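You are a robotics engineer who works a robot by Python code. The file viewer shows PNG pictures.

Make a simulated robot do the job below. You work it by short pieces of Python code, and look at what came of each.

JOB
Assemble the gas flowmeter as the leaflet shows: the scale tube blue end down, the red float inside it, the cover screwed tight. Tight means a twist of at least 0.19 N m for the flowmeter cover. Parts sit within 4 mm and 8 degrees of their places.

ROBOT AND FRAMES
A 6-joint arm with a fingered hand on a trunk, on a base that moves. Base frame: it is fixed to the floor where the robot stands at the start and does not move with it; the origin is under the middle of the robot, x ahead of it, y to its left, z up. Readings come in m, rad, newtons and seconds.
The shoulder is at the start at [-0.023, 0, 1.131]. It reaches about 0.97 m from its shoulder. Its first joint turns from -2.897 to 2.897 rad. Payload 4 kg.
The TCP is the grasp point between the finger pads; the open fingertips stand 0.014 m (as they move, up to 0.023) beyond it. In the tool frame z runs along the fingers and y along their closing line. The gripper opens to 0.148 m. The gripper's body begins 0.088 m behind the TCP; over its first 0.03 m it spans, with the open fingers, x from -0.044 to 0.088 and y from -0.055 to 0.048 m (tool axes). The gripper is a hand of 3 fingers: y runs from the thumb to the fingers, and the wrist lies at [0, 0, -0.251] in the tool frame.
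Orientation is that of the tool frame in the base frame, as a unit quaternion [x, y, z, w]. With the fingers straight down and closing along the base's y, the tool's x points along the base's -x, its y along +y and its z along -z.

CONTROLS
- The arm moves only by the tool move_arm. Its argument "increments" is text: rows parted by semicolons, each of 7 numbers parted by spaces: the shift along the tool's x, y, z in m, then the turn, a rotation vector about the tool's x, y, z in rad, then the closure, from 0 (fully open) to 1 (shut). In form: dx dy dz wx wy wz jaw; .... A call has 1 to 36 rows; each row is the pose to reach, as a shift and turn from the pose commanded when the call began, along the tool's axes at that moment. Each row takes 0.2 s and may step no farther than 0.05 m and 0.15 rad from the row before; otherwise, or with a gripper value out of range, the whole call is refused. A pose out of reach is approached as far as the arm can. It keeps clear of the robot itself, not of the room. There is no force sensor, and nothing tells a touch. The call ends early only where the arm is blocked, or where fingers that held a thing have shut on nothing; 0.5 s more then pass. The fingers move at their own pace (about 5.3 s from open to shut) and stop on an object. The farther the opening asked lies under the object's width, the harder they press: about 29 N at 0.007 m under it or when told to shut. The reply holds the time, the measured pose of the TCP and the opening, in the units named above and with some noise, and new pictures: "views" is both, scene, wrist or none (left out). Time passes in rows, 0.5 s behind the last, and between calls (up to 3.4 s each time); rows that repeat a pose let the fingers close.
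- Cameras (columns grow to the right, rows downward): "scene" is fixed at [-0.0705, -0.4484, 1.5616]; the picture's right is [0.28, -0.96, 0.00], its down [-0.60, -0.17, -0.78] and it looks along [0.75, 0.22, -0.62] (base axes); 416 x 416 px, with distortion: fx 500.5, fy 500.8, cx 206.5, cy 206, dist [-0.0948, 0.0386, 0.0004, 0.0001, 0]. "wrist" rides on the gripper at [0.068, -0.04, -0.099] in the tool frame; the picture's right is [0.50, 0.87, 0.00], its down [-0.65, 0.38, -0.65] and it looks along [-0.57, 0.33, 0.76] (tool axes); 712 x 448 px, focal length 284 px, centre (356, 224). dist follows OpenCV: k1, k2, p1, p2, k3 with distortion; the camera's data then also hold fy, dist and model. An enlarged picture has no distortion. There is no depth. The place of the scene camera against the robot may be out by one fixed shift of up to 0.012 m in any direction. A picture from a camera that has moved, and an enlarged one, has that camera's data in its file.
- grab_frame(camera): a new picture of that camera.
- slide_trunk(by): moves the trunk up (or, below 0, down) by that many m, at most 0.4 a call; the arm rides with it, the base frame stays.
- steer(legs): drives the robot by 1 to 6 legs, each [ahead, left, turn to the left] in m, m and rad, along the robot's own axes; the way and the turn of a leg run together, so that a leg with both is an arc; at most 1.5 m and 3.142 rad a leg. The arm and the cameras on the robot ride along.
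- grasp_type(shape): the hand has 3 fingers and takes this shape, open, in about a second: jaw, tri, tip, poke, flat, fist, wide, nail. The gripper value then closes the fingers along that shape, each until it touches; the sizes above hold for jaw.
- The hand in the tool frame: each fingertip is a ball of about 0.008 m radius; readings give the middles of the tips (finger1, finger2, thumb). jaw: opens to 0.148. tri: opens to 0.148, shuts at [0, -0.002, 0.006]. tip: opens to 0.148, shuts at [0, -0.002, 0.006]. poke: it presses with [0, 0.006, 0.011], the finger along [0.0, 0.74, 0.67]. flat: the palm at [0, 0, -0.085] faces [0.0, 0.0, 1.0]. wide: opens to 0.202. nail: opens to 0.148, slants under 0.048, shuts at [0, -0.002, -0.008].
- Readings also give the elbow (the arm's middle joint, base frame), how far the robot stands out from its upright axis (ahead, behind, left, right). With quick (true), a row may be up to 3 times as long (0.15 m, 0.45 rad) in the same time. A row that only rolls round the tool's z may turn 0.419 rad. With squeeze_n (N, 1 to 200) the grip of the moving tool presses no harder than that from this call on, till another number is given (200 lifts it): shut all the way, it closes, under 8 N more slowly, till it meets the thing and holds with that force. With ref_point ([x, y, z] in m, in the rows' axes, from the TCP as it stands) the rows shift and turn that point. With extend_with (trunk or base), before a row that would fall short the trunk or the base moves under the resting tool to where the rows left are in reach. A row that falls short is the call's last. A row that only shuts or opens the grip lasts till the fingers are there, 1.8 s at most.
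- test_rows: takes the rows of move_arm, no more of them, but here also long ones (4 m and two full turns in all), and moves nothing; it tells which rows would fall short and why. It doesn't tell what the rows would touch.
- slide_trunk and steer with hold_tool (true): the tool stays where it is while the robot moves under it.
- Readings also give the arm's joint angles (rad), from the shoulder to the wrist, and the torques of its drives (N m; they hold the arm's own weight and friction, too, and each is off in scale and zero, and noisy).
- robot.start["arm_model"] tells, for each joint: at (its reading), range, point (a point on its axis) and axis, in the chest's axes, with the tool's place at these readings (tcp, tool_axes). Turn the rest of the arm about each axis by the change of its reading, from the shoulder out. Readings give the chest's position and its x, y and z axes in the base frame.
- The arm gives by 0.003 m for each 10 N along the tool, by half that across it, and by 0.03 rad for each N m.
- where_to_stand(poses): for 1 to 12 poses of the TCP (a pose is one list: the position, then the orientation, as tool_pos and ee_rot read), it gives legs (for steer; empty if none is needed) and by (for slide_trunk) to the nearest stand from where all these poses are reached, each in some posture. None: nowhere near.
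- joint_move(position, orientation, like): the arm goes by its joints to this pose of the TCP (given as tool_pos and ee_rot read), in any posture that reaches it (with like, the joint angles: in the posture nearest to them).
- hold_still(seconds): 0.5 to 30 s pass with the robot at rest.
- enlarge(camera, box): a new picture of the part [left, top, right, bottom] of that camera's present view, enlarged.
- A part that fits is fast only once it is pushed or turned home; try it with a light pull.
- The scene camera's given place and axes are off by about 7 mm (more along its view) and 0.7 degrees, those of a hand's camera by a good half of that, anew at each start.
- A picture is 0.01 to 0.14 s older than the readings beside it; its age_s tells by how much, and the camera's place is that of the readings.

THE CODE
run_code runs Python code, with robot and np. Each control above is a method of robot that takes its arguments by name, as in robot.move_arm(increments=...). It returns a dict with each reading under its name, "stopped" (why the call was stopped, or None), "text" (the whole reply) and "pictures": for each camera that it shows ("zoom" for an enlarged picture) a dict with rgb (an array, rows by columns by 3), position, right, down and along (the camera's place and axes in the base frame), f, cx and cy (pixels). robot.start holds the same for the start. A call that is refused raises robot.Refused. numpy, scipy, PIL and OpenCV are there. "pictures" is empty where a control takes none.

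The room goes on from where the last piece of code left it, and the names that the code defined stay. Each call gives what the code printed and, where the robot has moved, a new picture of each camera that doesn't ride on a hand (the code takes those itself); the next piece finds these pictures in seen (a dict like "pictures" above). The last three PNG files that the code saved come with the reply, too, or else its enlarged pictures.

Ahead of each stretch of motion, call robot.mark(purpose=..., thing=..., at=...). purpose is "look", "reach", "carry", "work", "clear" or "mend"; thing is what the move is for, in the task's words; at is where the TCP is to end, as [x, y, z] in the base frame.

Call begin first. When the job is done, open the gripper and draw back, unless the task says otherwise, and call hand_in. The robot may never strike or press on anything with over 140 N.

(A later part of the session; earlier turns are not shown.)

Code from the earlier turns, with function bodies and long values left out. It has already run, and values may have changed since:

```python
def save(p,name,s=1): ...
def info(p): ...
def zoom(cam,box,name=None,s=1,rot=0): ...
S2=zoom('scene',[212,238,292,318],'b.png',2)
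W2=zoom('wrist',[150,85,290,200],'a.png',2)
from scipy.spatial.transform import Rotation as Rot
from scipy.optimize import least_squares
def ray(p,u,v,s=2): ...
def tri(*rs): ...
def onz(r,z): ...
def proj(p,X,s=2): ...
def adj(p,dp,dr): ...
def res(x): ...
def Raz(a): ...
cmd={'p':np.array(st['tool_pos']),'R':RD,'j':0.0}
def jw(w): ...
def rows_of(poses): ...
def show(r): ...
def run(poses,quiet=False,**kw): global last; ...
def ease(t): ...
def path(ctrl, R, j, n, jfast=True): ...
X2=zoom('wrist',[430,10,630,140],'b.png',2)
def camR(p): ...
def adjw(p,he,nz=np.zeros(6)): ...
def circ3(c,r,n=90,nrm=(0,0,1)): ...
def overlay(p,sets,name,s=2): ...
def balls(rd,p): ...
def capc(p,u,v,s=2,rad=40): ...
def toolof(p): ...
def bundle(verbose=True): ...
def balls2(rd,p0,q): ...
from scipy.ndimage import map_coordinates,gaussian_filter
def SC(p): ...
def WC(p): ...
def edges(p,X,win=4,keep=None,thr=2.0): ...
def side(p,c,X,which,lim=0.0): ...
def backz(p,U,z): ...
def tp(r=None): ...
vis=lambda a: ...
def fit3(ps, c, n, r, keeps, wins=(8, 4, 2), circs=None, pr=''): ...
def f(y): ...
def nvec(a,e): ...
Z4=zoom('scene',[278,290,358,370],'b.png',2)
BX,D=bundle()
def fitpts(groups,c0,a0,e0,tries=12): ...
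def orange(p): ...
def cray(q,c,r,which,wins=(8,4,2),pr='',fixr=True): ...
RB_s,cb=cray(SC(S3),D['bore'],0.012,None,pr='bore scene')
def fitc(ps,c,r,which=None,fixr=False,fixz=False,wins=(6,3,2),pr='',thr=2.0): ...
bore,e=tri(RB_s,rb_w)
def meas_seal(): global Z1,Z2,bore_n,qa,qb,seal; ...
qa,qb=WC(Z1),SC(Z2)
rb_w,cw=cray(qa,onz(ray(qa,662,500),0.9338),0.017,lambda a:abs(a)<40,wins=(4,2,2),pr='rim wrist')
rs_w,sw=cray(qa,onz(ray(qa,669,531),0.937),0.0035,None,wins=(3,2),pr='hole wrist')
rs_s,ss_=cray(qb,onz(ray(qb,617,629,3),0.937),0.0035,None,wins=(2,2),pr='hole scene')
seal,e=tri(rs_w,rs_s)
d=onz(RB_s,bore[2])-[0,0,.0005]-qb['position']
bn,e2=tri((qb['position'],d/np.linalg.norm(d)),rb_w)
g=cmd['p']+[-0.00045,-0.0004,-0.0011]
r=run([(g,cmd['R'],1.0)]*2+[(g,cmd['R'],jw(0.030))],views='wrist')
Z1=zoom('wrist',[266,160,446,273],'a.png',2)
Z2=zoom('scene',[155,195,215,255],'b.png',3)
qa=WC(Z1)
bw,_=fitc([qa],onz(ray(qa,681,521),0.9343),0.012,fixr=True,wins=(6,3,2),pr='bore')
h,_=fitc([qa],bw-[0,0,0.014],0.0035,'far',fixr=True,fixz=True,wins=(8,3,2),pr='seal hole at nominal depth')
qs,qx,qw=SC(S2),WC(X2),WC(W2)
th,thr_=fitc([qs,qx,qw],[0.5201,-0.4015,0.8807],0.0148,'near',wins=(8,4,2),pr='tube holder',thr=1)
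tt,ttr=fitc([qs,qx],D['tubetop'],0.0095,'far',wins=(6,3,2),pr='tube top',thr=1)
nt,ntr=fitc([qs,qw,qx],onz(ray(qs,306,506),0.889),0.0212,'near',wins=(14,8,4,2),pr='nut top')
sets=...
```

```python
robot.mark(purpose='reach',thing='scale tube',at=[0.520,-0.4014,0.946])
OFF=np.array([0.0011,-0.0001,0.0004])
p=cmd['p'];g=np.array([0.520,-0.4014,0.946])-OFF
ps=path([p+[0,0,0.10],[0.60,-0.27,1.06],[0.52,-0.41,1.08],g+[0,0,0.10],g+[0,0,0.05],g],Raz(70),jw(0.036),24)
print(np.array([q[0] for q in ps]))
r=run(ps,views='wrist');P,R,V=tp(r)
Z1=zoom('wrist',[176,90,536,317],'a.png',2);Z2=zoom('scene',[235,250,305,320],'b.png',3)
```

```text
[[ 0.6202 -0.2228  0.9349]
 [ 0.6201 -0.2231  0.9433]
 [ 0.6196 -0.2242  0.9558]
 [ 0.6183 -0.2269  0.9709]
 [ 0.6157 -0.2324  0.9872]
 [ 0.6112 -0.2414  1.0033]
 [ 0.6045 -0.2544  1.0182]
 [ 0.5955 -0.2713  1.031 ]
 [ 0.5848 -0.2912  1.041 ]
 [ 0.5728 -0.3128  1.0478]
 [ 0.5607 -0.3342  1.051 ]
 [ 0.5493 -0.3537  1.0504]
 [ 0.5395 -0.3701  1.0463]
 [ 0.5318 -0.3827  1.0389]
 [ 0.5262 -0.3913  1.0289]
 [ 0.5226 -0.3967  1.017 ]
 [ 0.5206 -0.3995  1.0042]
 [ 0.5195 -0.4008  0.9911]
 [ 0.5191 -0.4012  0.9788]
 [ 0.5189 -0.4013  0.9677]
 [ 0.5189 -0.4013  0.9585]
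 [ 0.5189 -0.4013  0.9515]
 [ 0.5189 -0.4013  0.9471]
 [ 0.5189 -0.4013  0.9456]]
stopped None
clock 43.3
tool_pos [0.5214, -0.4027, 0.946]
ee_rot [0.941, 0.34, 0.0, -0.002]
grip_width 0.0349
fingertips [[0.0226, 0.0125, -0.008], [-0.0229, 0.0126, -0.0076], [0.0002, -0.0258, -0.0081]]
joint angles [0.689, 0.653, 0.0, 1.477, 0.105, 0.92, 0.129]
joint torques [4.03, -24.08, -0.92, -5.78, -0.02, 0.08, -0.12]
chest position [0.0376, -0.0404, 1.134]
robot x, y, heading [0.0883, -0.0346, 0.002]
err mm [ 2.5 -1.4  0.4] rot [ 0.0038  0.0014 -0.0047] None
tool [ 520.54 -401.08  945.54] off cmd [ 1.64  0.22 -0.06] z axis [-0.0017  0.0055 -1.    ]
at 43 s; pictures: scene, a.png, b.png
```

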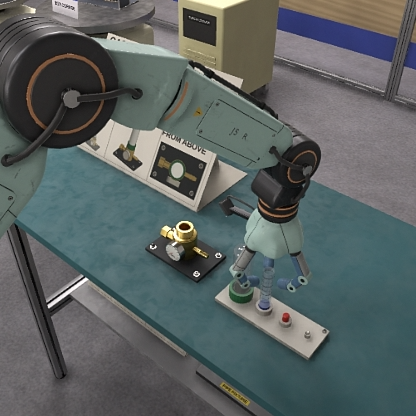

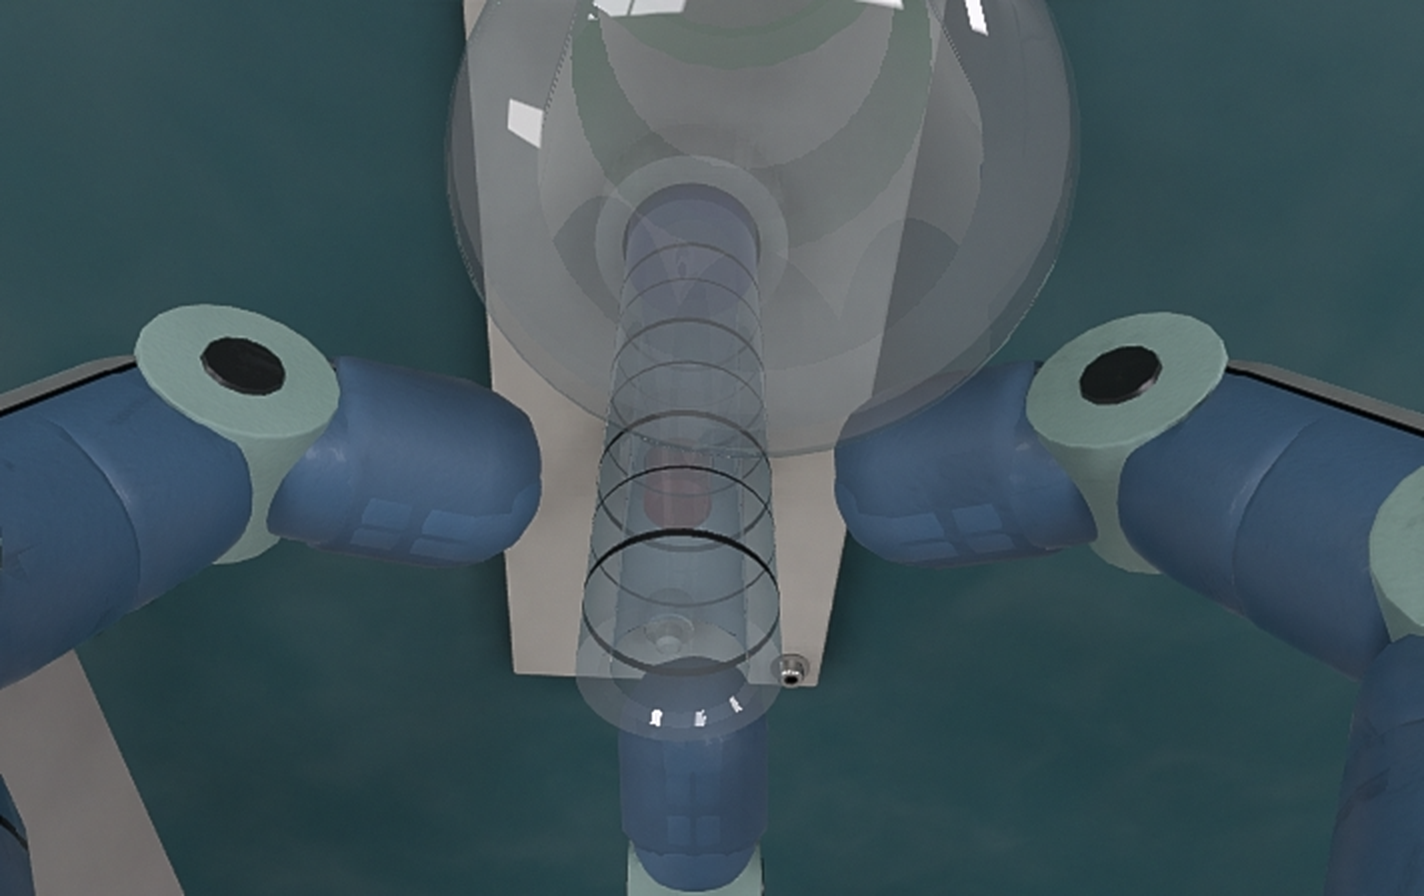

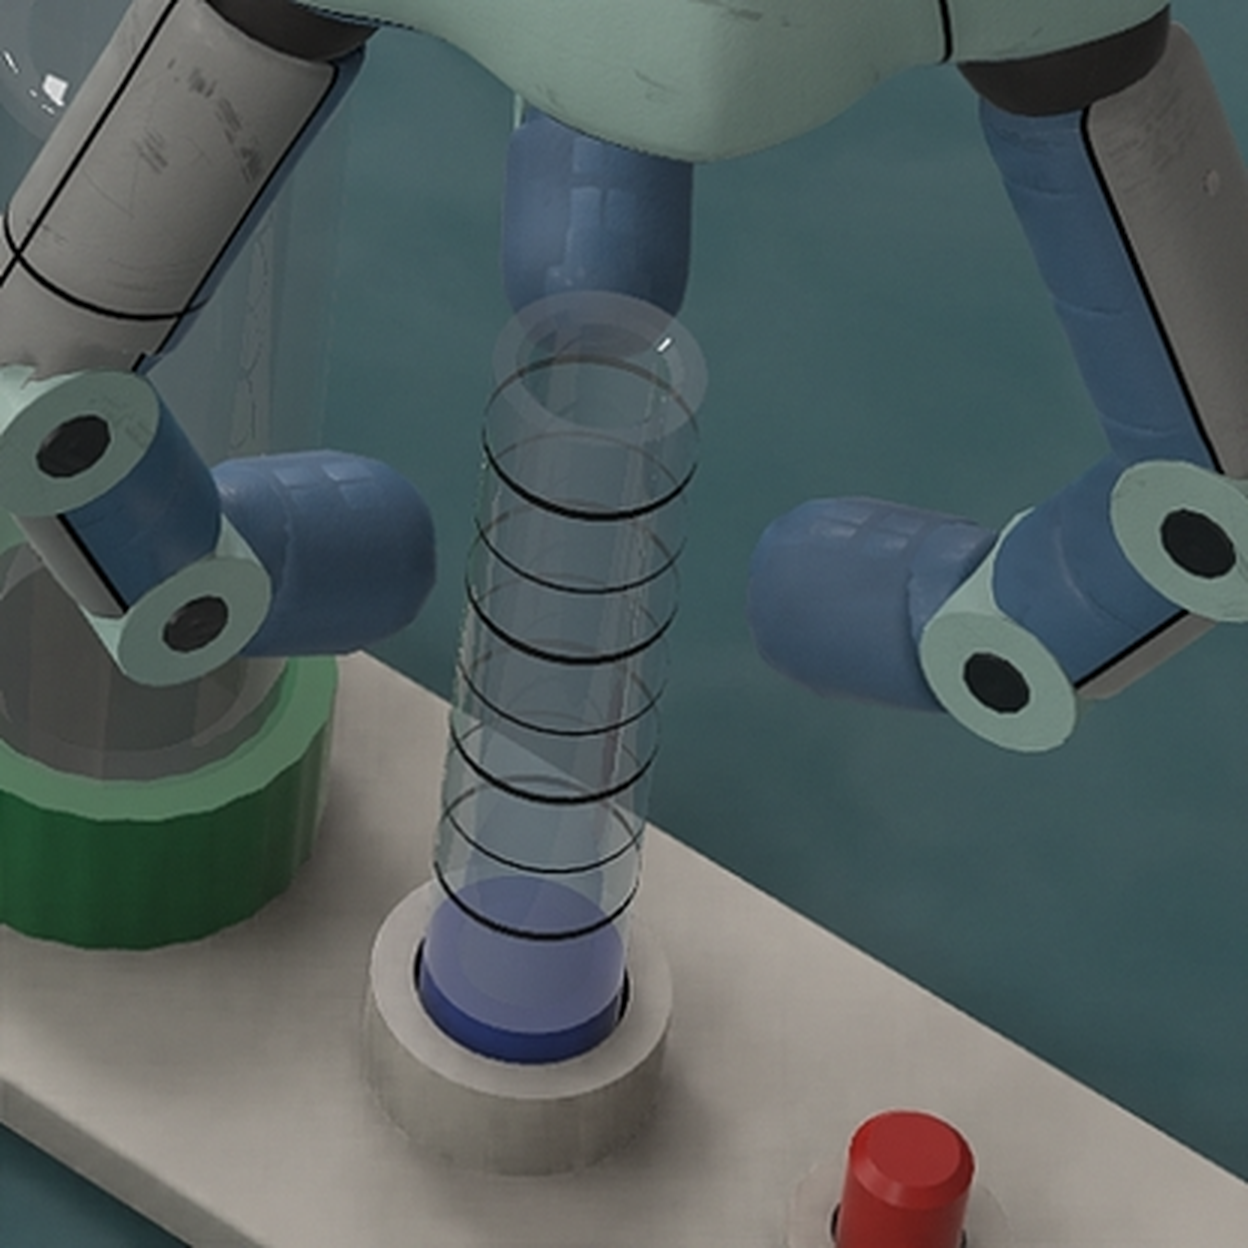

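```python
def ridges(p,X,win,keep=None,thr=4):
    im=gaussian_filter(np.asarray(p['rgb']).astype(float).mean(2),0.7)
    U=proj(p,X,1);T=np.roll(U,-1,0)-np.roll(U,1,0);N=np.stack([T[:,1],-T[:,0]],1);N/=np.linalg.norm(N,axis=1)[:,None]
    ts=np.arange(-win-3,win+3.01,0.2);out=[]
    for i,(u,n) in enumerate(zip(U,N)):
        if keep is not None and not keep[i]:continue
        Q=u+ts[:,None]*n
        if Q.min()<1 or Q[:,0].max()>im.shape[1]-1 or Q[:,1].max()>im.shape[0]-1:continue
        v=gaussian_filter(map_coordinates(im,[Q[:,1]-.5,Q[:,0]-.5],order=1),2)
        g=np.minimum(v[:-30],v[30:])-v[15:-15];k=g.argmax()
        if 0<k<len(g)-1 and g[k]>thr:out.append(Q[k+15])
    return np.array(out).reshape(-1,2)
qa,qb=WC(Z1),SC(Z2)
ax=np.array([0.520,-0.4014]);RING=[]
for u,v in[(598,518),(582,661),(565,801),(545,938)]:
    o,d=ray(qb,u,v,3);zs=np.linspace(0.87,0.98,1101);X=o+d*((zs-o[2])/d[2])[:,None];e=np.linalg.norm(X[:,:2]-ax,axis=1)-0.0101
    k=np.nonzero(e<0)[0].max();RING.append(zs[k])
print(RING, 'top',tri(ray(qb,601,363,3),ray(qa,679,668)))
RING=[z-0.8687 for z in RING]
def fittube(ps,b,n=(0,0,1),wins=(8,4,2),extra=()):
    x=np.r_[b,n[0]/n[2],n[1]/n[2]].astype(float);sc=np.array([.001,.001,.001,.01,.01])
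    def cn(y):
        n=np.array([y[3],y[4],1]);return y[:3],n/np.linalg.norm(n)
    for win in wins:
        b,n=cn(x);Es=[]
        for p in ps:
            for h in RING:
                X=circ3(b+h*n,0.0101,80,n);Es.append((p,h,0.0101,ridges(p,X,win,side(p,b+h*n,X,'near',0.3))))
        def f(z):
            b,n=cn(x+z*sc);o=[]
            for p,h,rr,U in Es:
                d=p['along']+np.outer((U[:,0]-p['cx'])/p['f'],p['right'])+np.outer((U[:,1]-p['cy'])/p['f'],p['down'])
                cc=b+h*n;X=p['position']+d*(((cc-p['position'])@n)/(d@n))[:,None];o.append(np.linalg.norm(X-cc,axis=1)-rr)
            return np.concatenate(o)*1000
        s=least_squares(f,np.zeros(5),loss='soft_l1',f_scale=0.3);x=x+s.x*sc
    b,n=cn(x);print('tube bottom',np.round(b*1000,2),'top',np.round((b+.1*n)*1000,2),'tilt deg',np.degrees(n[:2]),'res %.3f'%np.median(abs(s.fun)),[len(e[3]) for e in Es]);return b,n
def tubesets(b,n): return [np.concatenate([circ3(b+h*n,0.0101,40,n) for h in RING]),circ3(b,0.01,60,n),circ3(b+.1*n,0.01,60,n)]
tb,tn=fittube([qa,qb],[0.520,-0.4014,0.8687]);off=R.T@(tb+0.086*tn-P);print('in tool',off)
g=cmd['p']+cmd['R'].apply([off[0],off[1],0])*(np.hypot(*off[:2])>0.0008)
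r=run([(g,cmd['R'],1.0)]*2,views='wrist',squeeze_n=8);P,R,V=tp(r)
Z1=zoom('wrist',[176,90,536,317]);Z2=zoom('scene',[235,250,305,320]);qa,qb=WC(Z1),SC(Z2)
tb,tn=fittube([qa,qb],tb,tn);print('in tool',R.T@(tb-P),R.T@tn)
overlay(qa,tubesets(tb,tn),'a.png');overlay(qb,tubesets(tb,tn),'b.png',3)
```

```text
[np.float64(0.9591999999999999), np.float64(0.9394), np.float64(0.9194), np.float64(0.8993)] top (array([ 0.5206, -0.4007,  0.9679]), [0.001, 0.001])
tube bottom [ 520.44 -401.18  868.08] top [ 520.69 -401.23  968.08] tilt deg [ 0.1447 -0.0263] res 0.148 [18, 18, 18, 21, 27, 31, 32, 31]
in tool [ 0.      0.0001 -0.0085]
stopped None
clock 44.9
tool_pos [0.5214, -0.4028, 0.9462]
ee_rot [0.941, 0.34, 0.001, -0.002]
grip_width 0.017
fingertips [[0.0129, 0.0066, -0.0095], [-0.0123, 0.0069, -0.0099], [0.0004, -0.0164, -0.0091]]
joint angles [0.689, 0.653, 0.0, 1.477, 0.105, 0.92, 0.129]
joint torques [3.61, -24.09, -0.88, -5.6, -0.09, 0.14, -0.06]
chest position [0.0376, -0.0403, 1.134]
robot x, y, heading [0.0883, -0.0346, 0.002]
err mm [ 2.5 -1.5  0.6] rot [ 0.0044 -0.0005 -0.0047] None
tool [ 520.61 -401.14  945.77] off cmd [1.71 0.16 0.17] z axis [-0.0012  0.0049 -1.    ]
tube bottom [ 521.07 -401.99  869.17] top [ 520.1  -400.09  969.15] tilt deg [-0.558   1.0919] res 0.173 [22, 17, 16, 18, 20, 27, 32, 32]
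in tool [-0.0004  0.0013  0.0766] [ 0.0069 -0.0254 -0.9997]
at 45 s; pictures: scene, a.png, b.png
```

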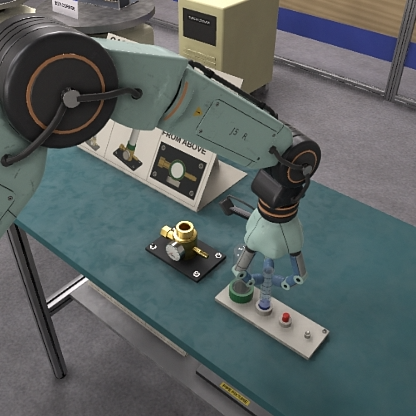

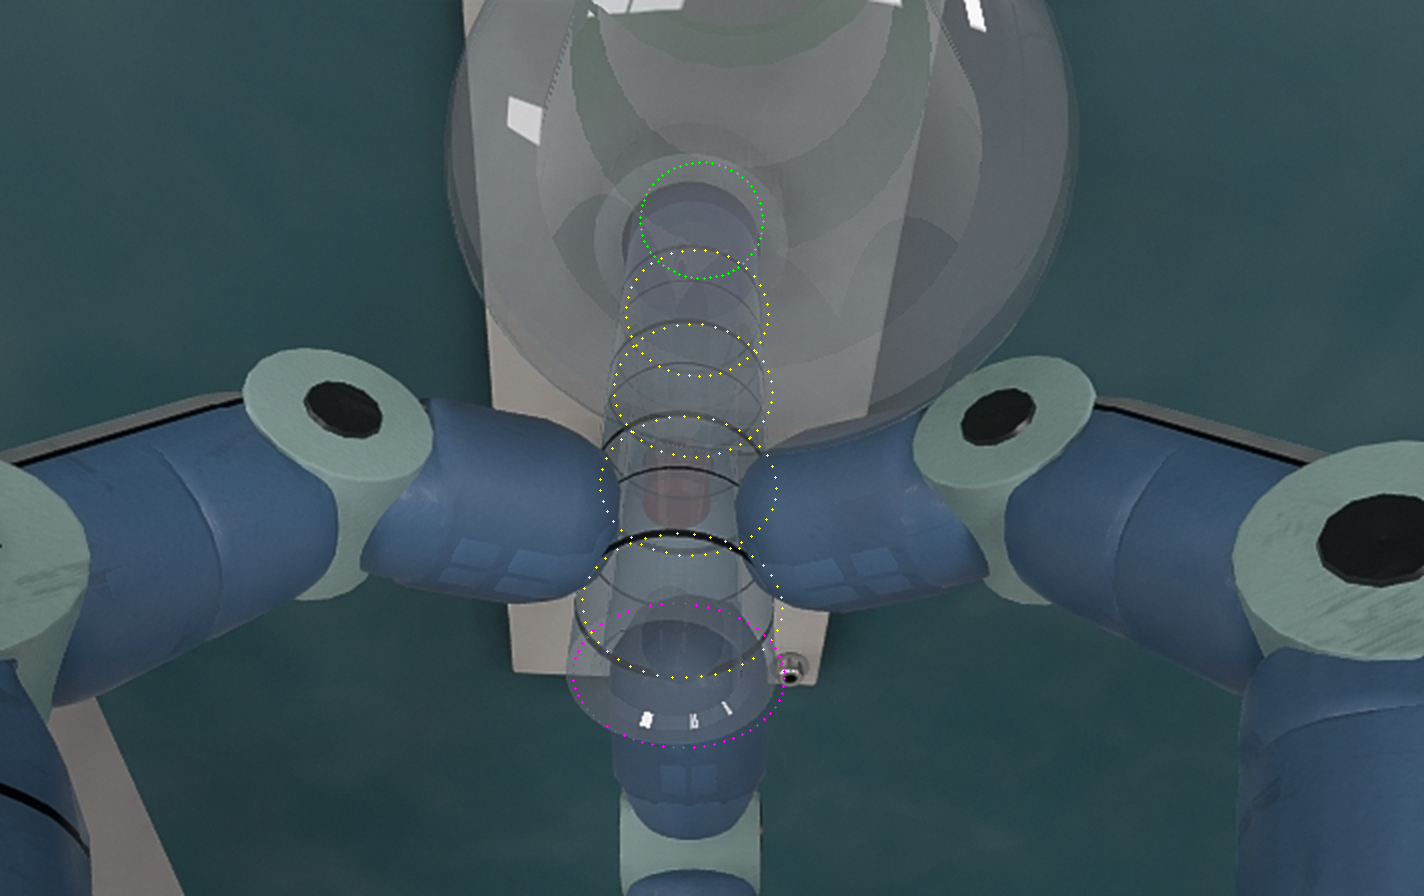

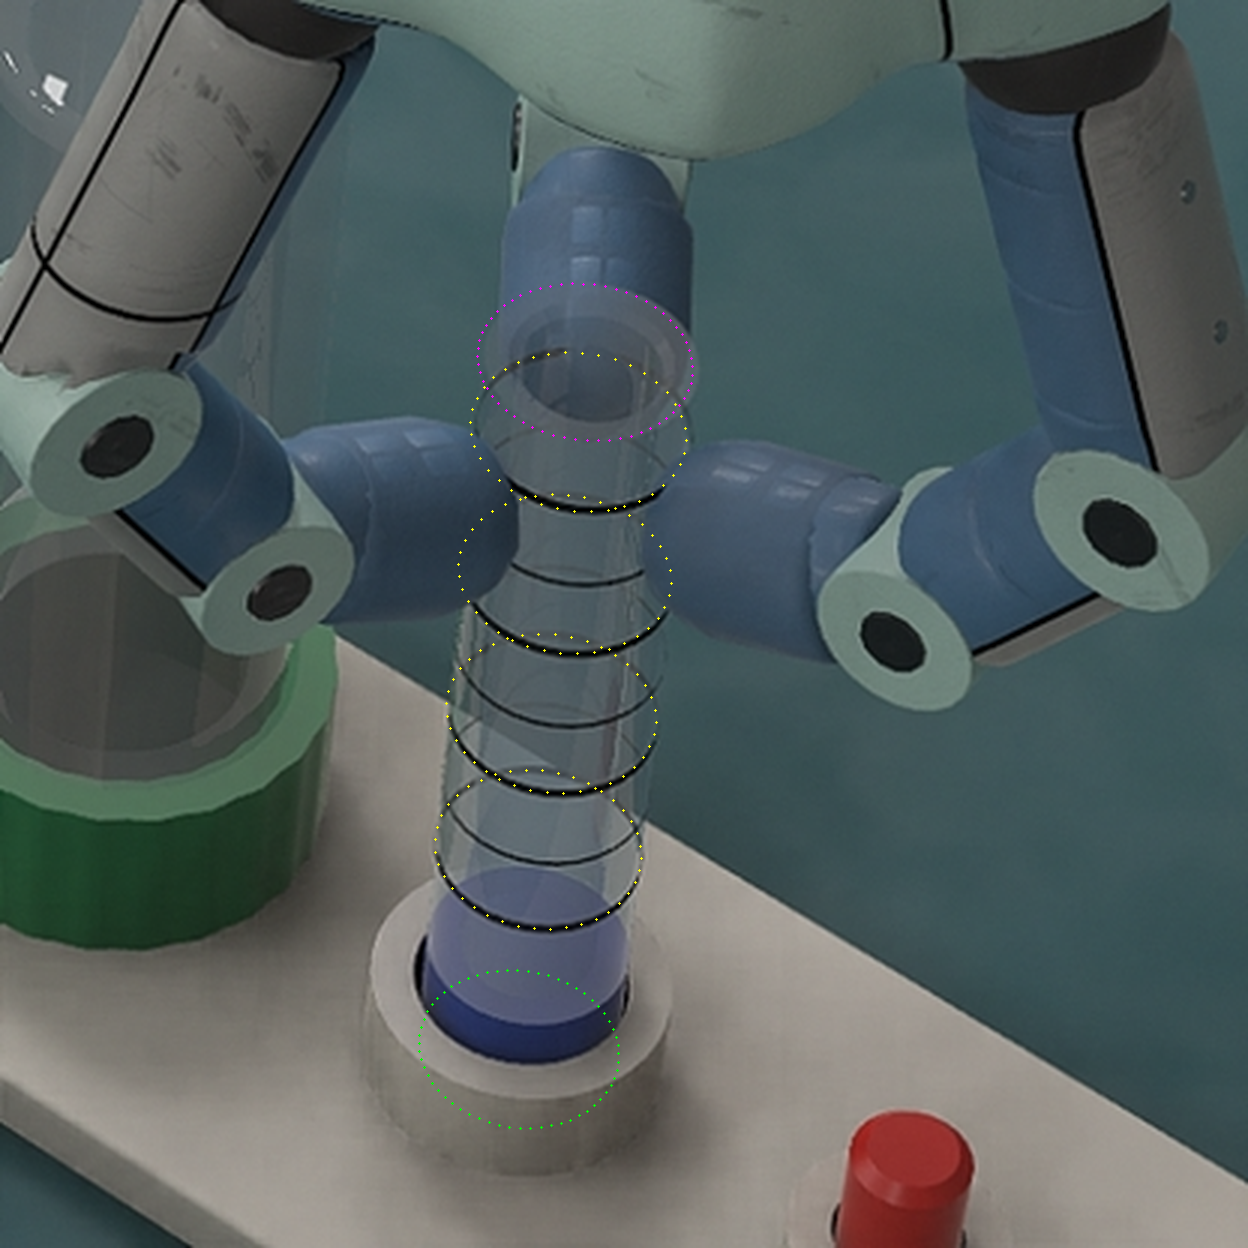

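```python
robot.mark(purpose='carry',thing='scale tube',at=[0.6225,-0.2225,0.998])
tb_t,tn_t=R.T@(tb-P),R.T@tn
def look_tube(box,wins=(8,4,2)):
    global Z1,Z2,qa,qb,tb,tn,tb_t,tn_t
    Z1=zoom('wrist',[176,90,536,317]);Z2=zoom('scene',box);qa,qb=WC(Z1),SC(Z2)
    tb,tn=fittube([qa,qb],P+R@tb_t,R@tn_t,wins);tb_t,tn_t=R.T@(tb-P),R.T@tn;print('in tool',tb_t,tn_t)
    overlay(qa,tubesets(tb,tn),'a.png');overlay(qb,tubesets(tb,tn),'b.png',3)
r=run(path([cmd['p']+[0,0,0.016]],cmd['R'],1.0,4),views='wrist');P,R,V=tp(r)
look_tube([230,240,305,315],(8,8,4,2))
```

```text
stopped None
clock 46.0
tool_pos [0.521, -0.4019, 0.9622]
ee_rot [0.941, 0.34, 0.0, -0.002]
grip_width 0.017
fingertips [[0.0129, 0.0066, -0.0095], [-0.0123, 0.0069, -0.0099], [0.0004, -0.0164, -0.0091]]
joint angles [0.691, 0.63, 0.0, 1.47, 0.101, 0.949, 0.131]
joint torques [3.7, -23.62, -0.98, -6.02, -0.1, 0.24, -0.08]
chest position [0.0376, -0.0403, 1.134]
robot x, y, heading [0.0883, -0.0346, 0.002]
err mm [ 2.1 -0.6  0.6] rot [ 0.0038  0.0014 -0.0047] None
tool [ 521.44 -402.66  961.19] off cmd [ 2.54 -1.36 -0.41] z axis [-0.0015  0.0033 -1.    ]
tube bottom [ 520.67 -401.57  885.3 ] top [ 520.08 -400.36  985.29] tilt deg [-0.3347  0.6941] res 0.199 [25, 26, 26, 25, 22, 30, 32, 32]
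in tool [ 0.     -0.0011  0.0759] [ 0.0043 -0.0166 -0.9999]
at 46 s; pictures: scene, a.png, b.png
```

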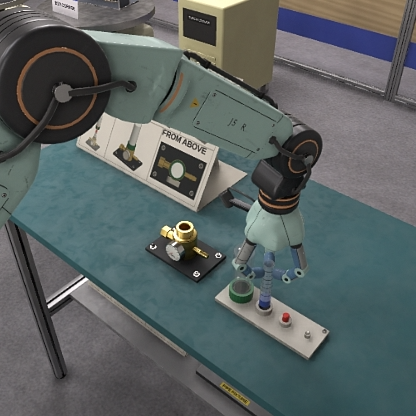

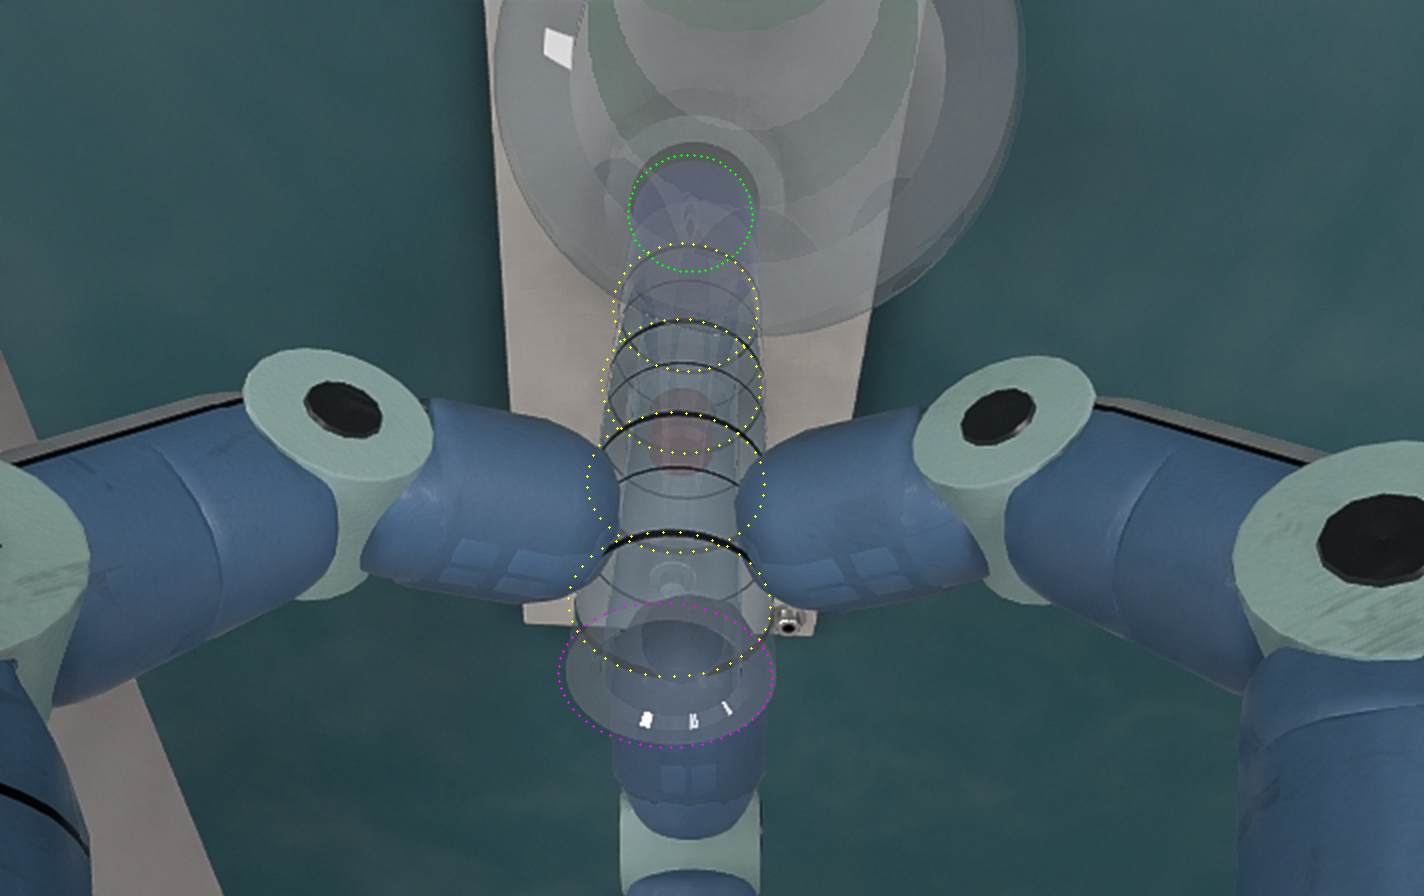

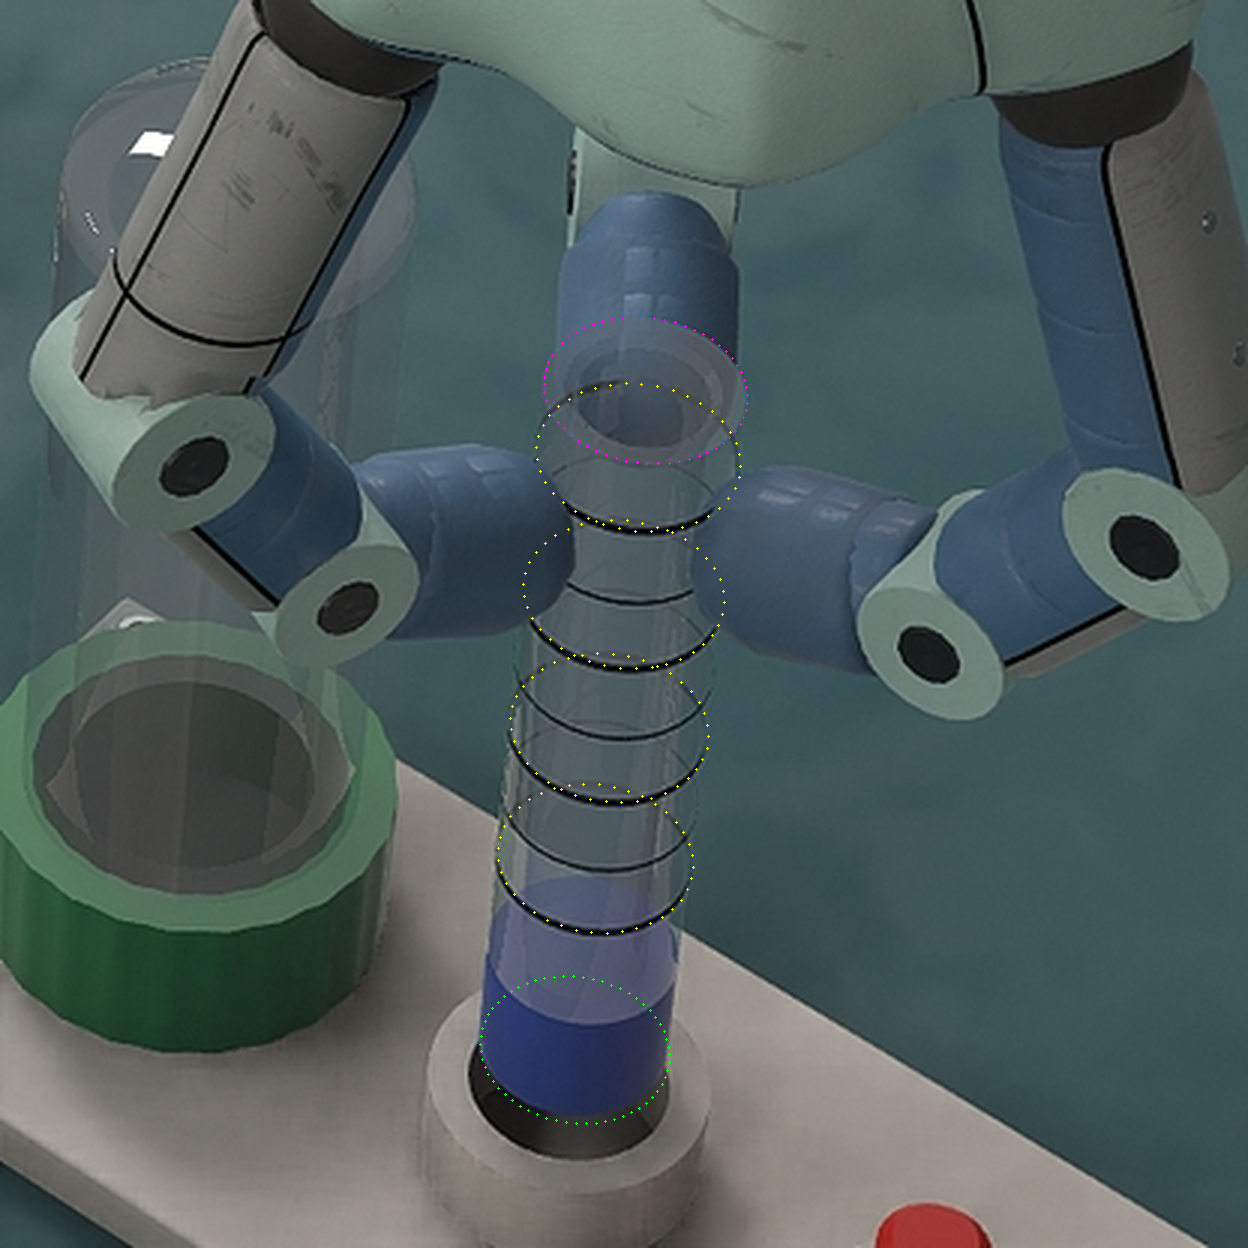

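```python
def align(n):
    v=np.cross(n,[0,0,1.]);return Rot.from_rotvec(v/np.linalg.norm(v)*np.arcsin(np.linalg.norm(v)))
nn=np.array([np.radians(-0.4),np.radians(0.8),1]);nn/=np.linalg.norm(nn)
Rg=Rot.from_euler('z',10,degrees=True)*align(nn)*cmd['R']
BORE=np.array([0.6225,-0.2226,0.9343])
g=BORE+[0,0,0.008]-Rg.apply([-0.0002,0.0001,0.0755])-np.array([0.0018,-0.0005,0.0004])
p=cmd['p']
ps=path([p+[0,0,0.05],p+[0,-0.005,0.10],[0.63,-0.46,1.06],[0.645,-0.29,1.06],g+[0,0,0.04],g],Rg,1.0,22)
A=np.array([q[0] for q in ps]);print(np.c_[A,np.linalg.norm(A[:,:2]-[0.544,-0.3543],axis=1)])
if np.linalg.norm(A[:,:2]-[0.544,-0.3543],axis=1).min()>0.045:
    r=run(ps,views='wrist');P,R,V=tp(r)
    look_tube([145,165,225,245],(8,8,4,2))
    Z3=zoom('wrist',[290,100,410,176],'c.png',2)
```

```text
[[ 0.5189 -0.4013  0.9634  0.0533]
 [ 0.5189 -0.4014  0.9686  0.0533]
 [ 0.5192 -0.4016  0.9767  0.0534]
 [ 0.5201 -0.4022  0.9871  0.0535]
 [ 0.5227 -0.4034  0.9991  0.0535]
 [ 0.5278 -0.4049  1.0116  0.0531]
 [ 0.5363 -0.406   1.0237  0.0523]
 [ 0.5482 -0.4052  1.0343  0.0511]
 [ 0.5629 -0.4008  1.043   0.0502]
 [ 0.5789 -0.391   1.0493  0.0507]
 [ 0.5944 -0.3752  1.0534  0.0546]
 [ 0.6076 -0.3537  1.0553  0.0636]
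 [ 0.6174 -0.3283  1.0554  0.0779]
 [ 0.6234 -0.3016  1.0537  0.0953]
 [ 0.626  -0.2767  1.0506  0.1129]
 [ 0.626  -0.2558  1.0462  0.1282]
 [ 0.6248 -0.2405  1.0407  0.1396]
 [ 0.6233 -0.2307  1.0345  0.1469]
 [ 0.6222 -0.2255  1.0282  0.1507]
 [ 0.6216 -0.2234  1.0227  0.1522]
 [ 0.6215 -0.2229  1.0188  0.1526]
 [ 0.6215 -0.2228  1.0174  0.1526]]
stopped None
clock 50.7
tool_pos [0.6233, -0.2235, 1.0179]
ee_rot [0.908, 0.42, -0.002, -0.007]
grip_width 0.0165
fingertips [[0.0129, 0.0066, -0.0095], [-0.0123, 0.0069, -0.0099], [0.0004, -0.0164, -0.0091]]
joint angles [0.335, 0.562, 0.0, 1.379, 0.056, 1.094, 0.347]
joint torques [2.96, -23.79, -0.87, -5.93, -0.06, 0.11, -0.08]
chest position [0.0377, -0.0403, 1.134]
robot x, y, heading [0.0883, -0.0346, 0.002]
err mm [ 1.846 -0.671  0.507] rot [-0.0016  0.0003 -0.0062] None
tool [ 624.09 -223.8  1017.12] off cmd [ 2.64 -0.97 -0.27] z axis [-0.0091  0.0119 -0.9999]
tube bottom [ 623.93 -222.69  940.65] top [ 622.64 -222.57 1040.64] tilt deg [-0.743   0.0706] res 0.094 [23, 28, 28, 26, 21, 31, 32, 32]
in tool [0.0005 0.0003 0.0765] [-0.0044 -0.0253 -0.9997]
at 51 s; pictures: scene, a.png, b.png, c.png
```

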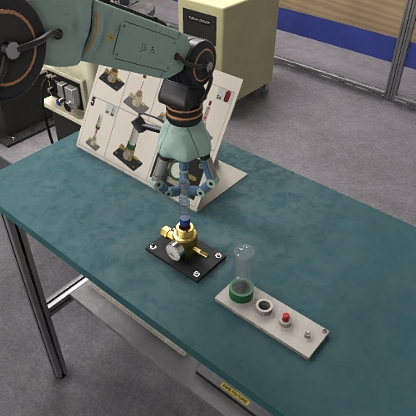

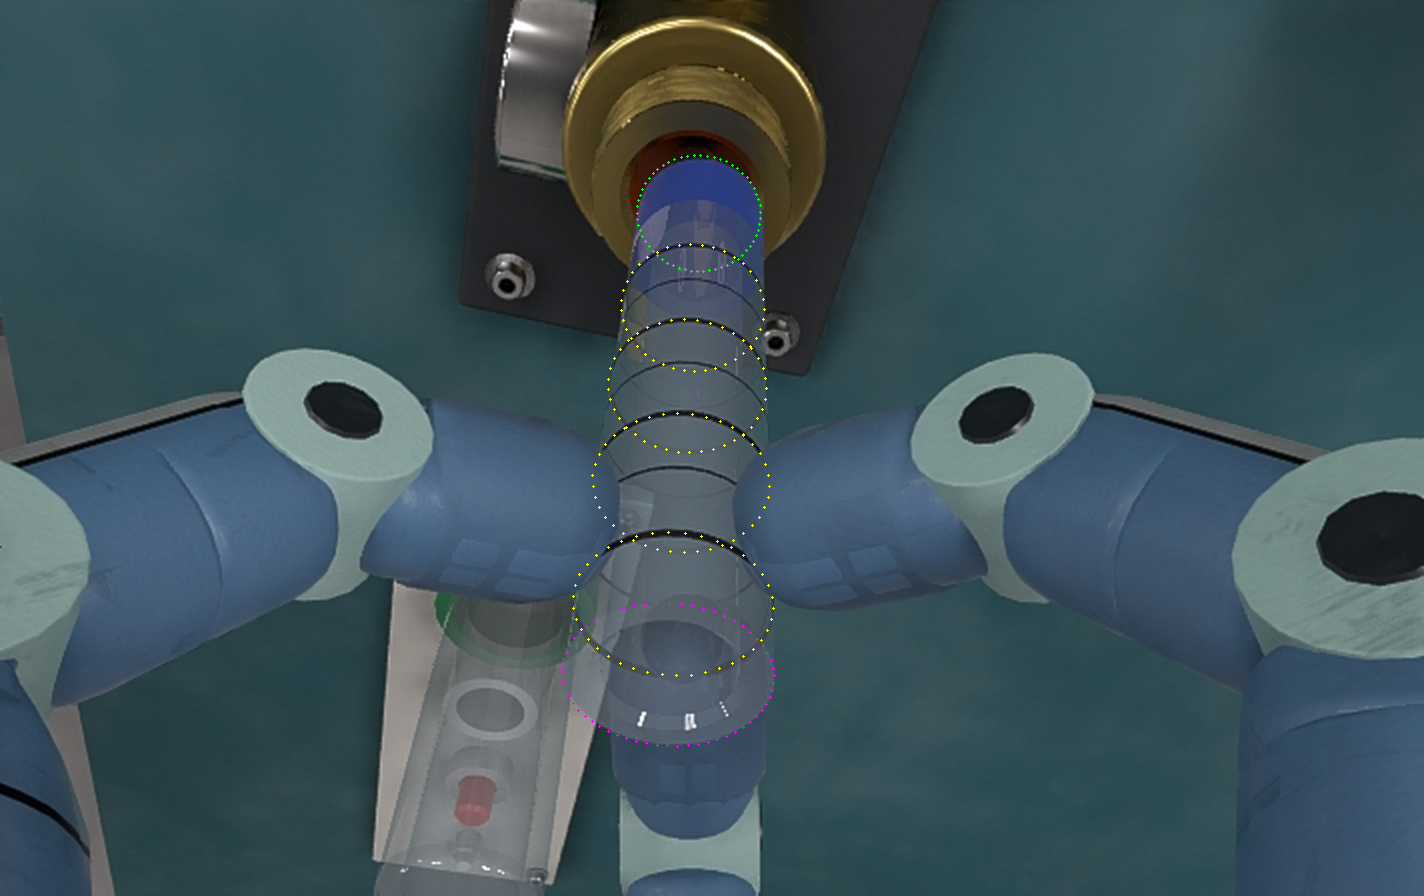

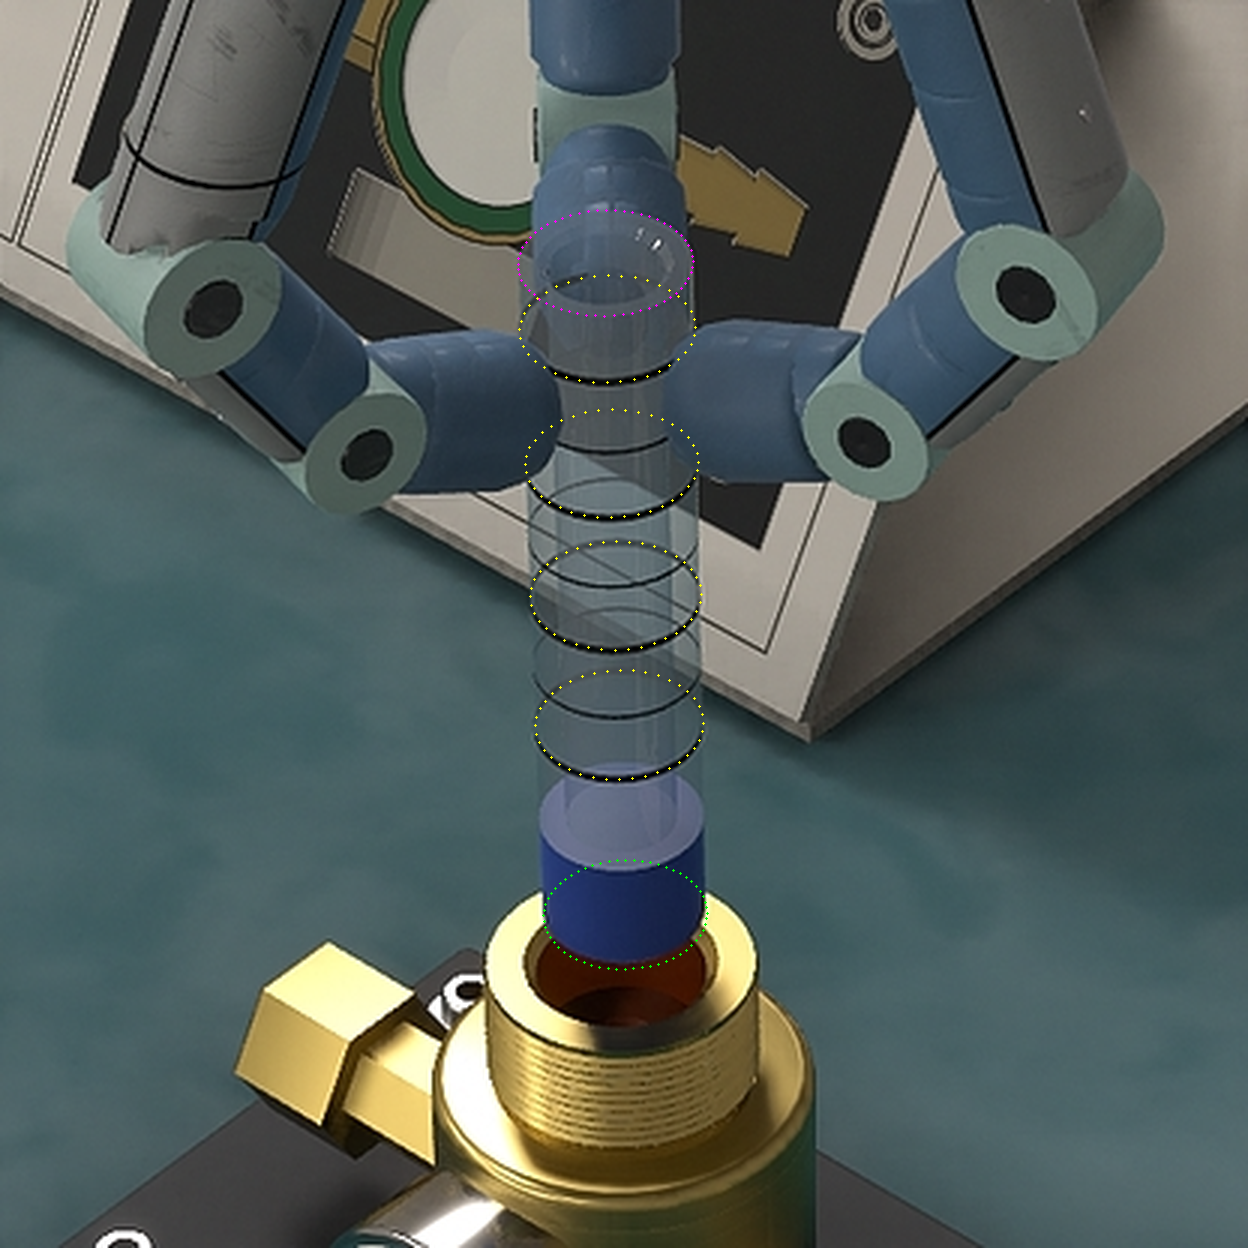

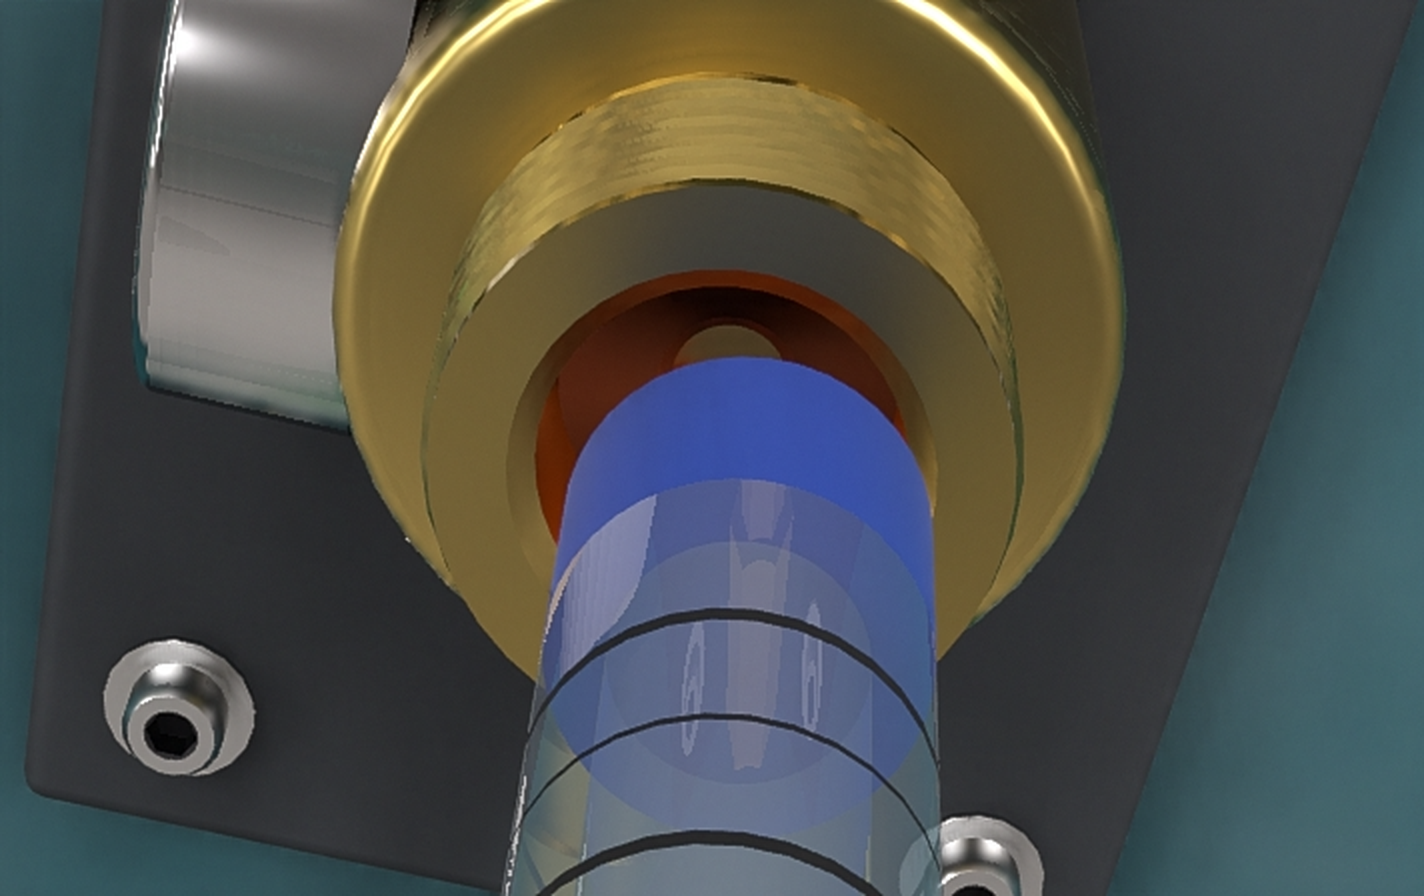

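```python
def meas_tube():
    global Z3,Z4
    Z3=zoom('wrist',[290,100,410,176]);Z4=zoom('scene',[155,195,215,255]);qa,qb=WC(Z3),SC(Z4)
    rb_w,cw=cray(qa,BORE,0.012,lambda a:abs(a)<80,wins=(12,5,2),pr='bore wrist')
    c0=P+R@tb_t+[0,0,0.0148]
    r1,c1=cray(qa,c0,0.01,lambda a:abs(a)<65,wins=(14,5,2),pr='blue top wrist')
    r2,c2=cray(qb,c0,0.01,lambda a:abs(a)<80,wins=(5,3,2),pr='blue top scene')
    t,e=tri(r1,r2);b,e2=tri(RB_s,rb_w);print(e,e2,'blue top - bore',(t-b)*1000)
    overlay(qa,[circ3(cw,.012),circ3(c1,.01),circ3(c1-0.014*tn,.01)],'a.png');overlay(qb,[circ3(cb,.012),circ3(c2,.01),circ3(c2-0.014*tn,.01)],'b.png',3)
    return t-b
dd=meas_tube()
```

```text
bore wrist c [ 622.52 -222.83  934.3 ] dia 24.00 med res 0.019 [70]
blue top wrist c [ 623.72 -223.34  955.45] dia 20.00 med res 0.019 [58]
blue top scene c [ 624.98 -221.98  955.45] dia 20.00 med res 0.034 [72]
[0.0002, 0.0002] [0.0002, 0.0002] blue top - bore [ 1.3485  0.0641 22.3184]
at 51 s; pictures: a.png, b.png
```

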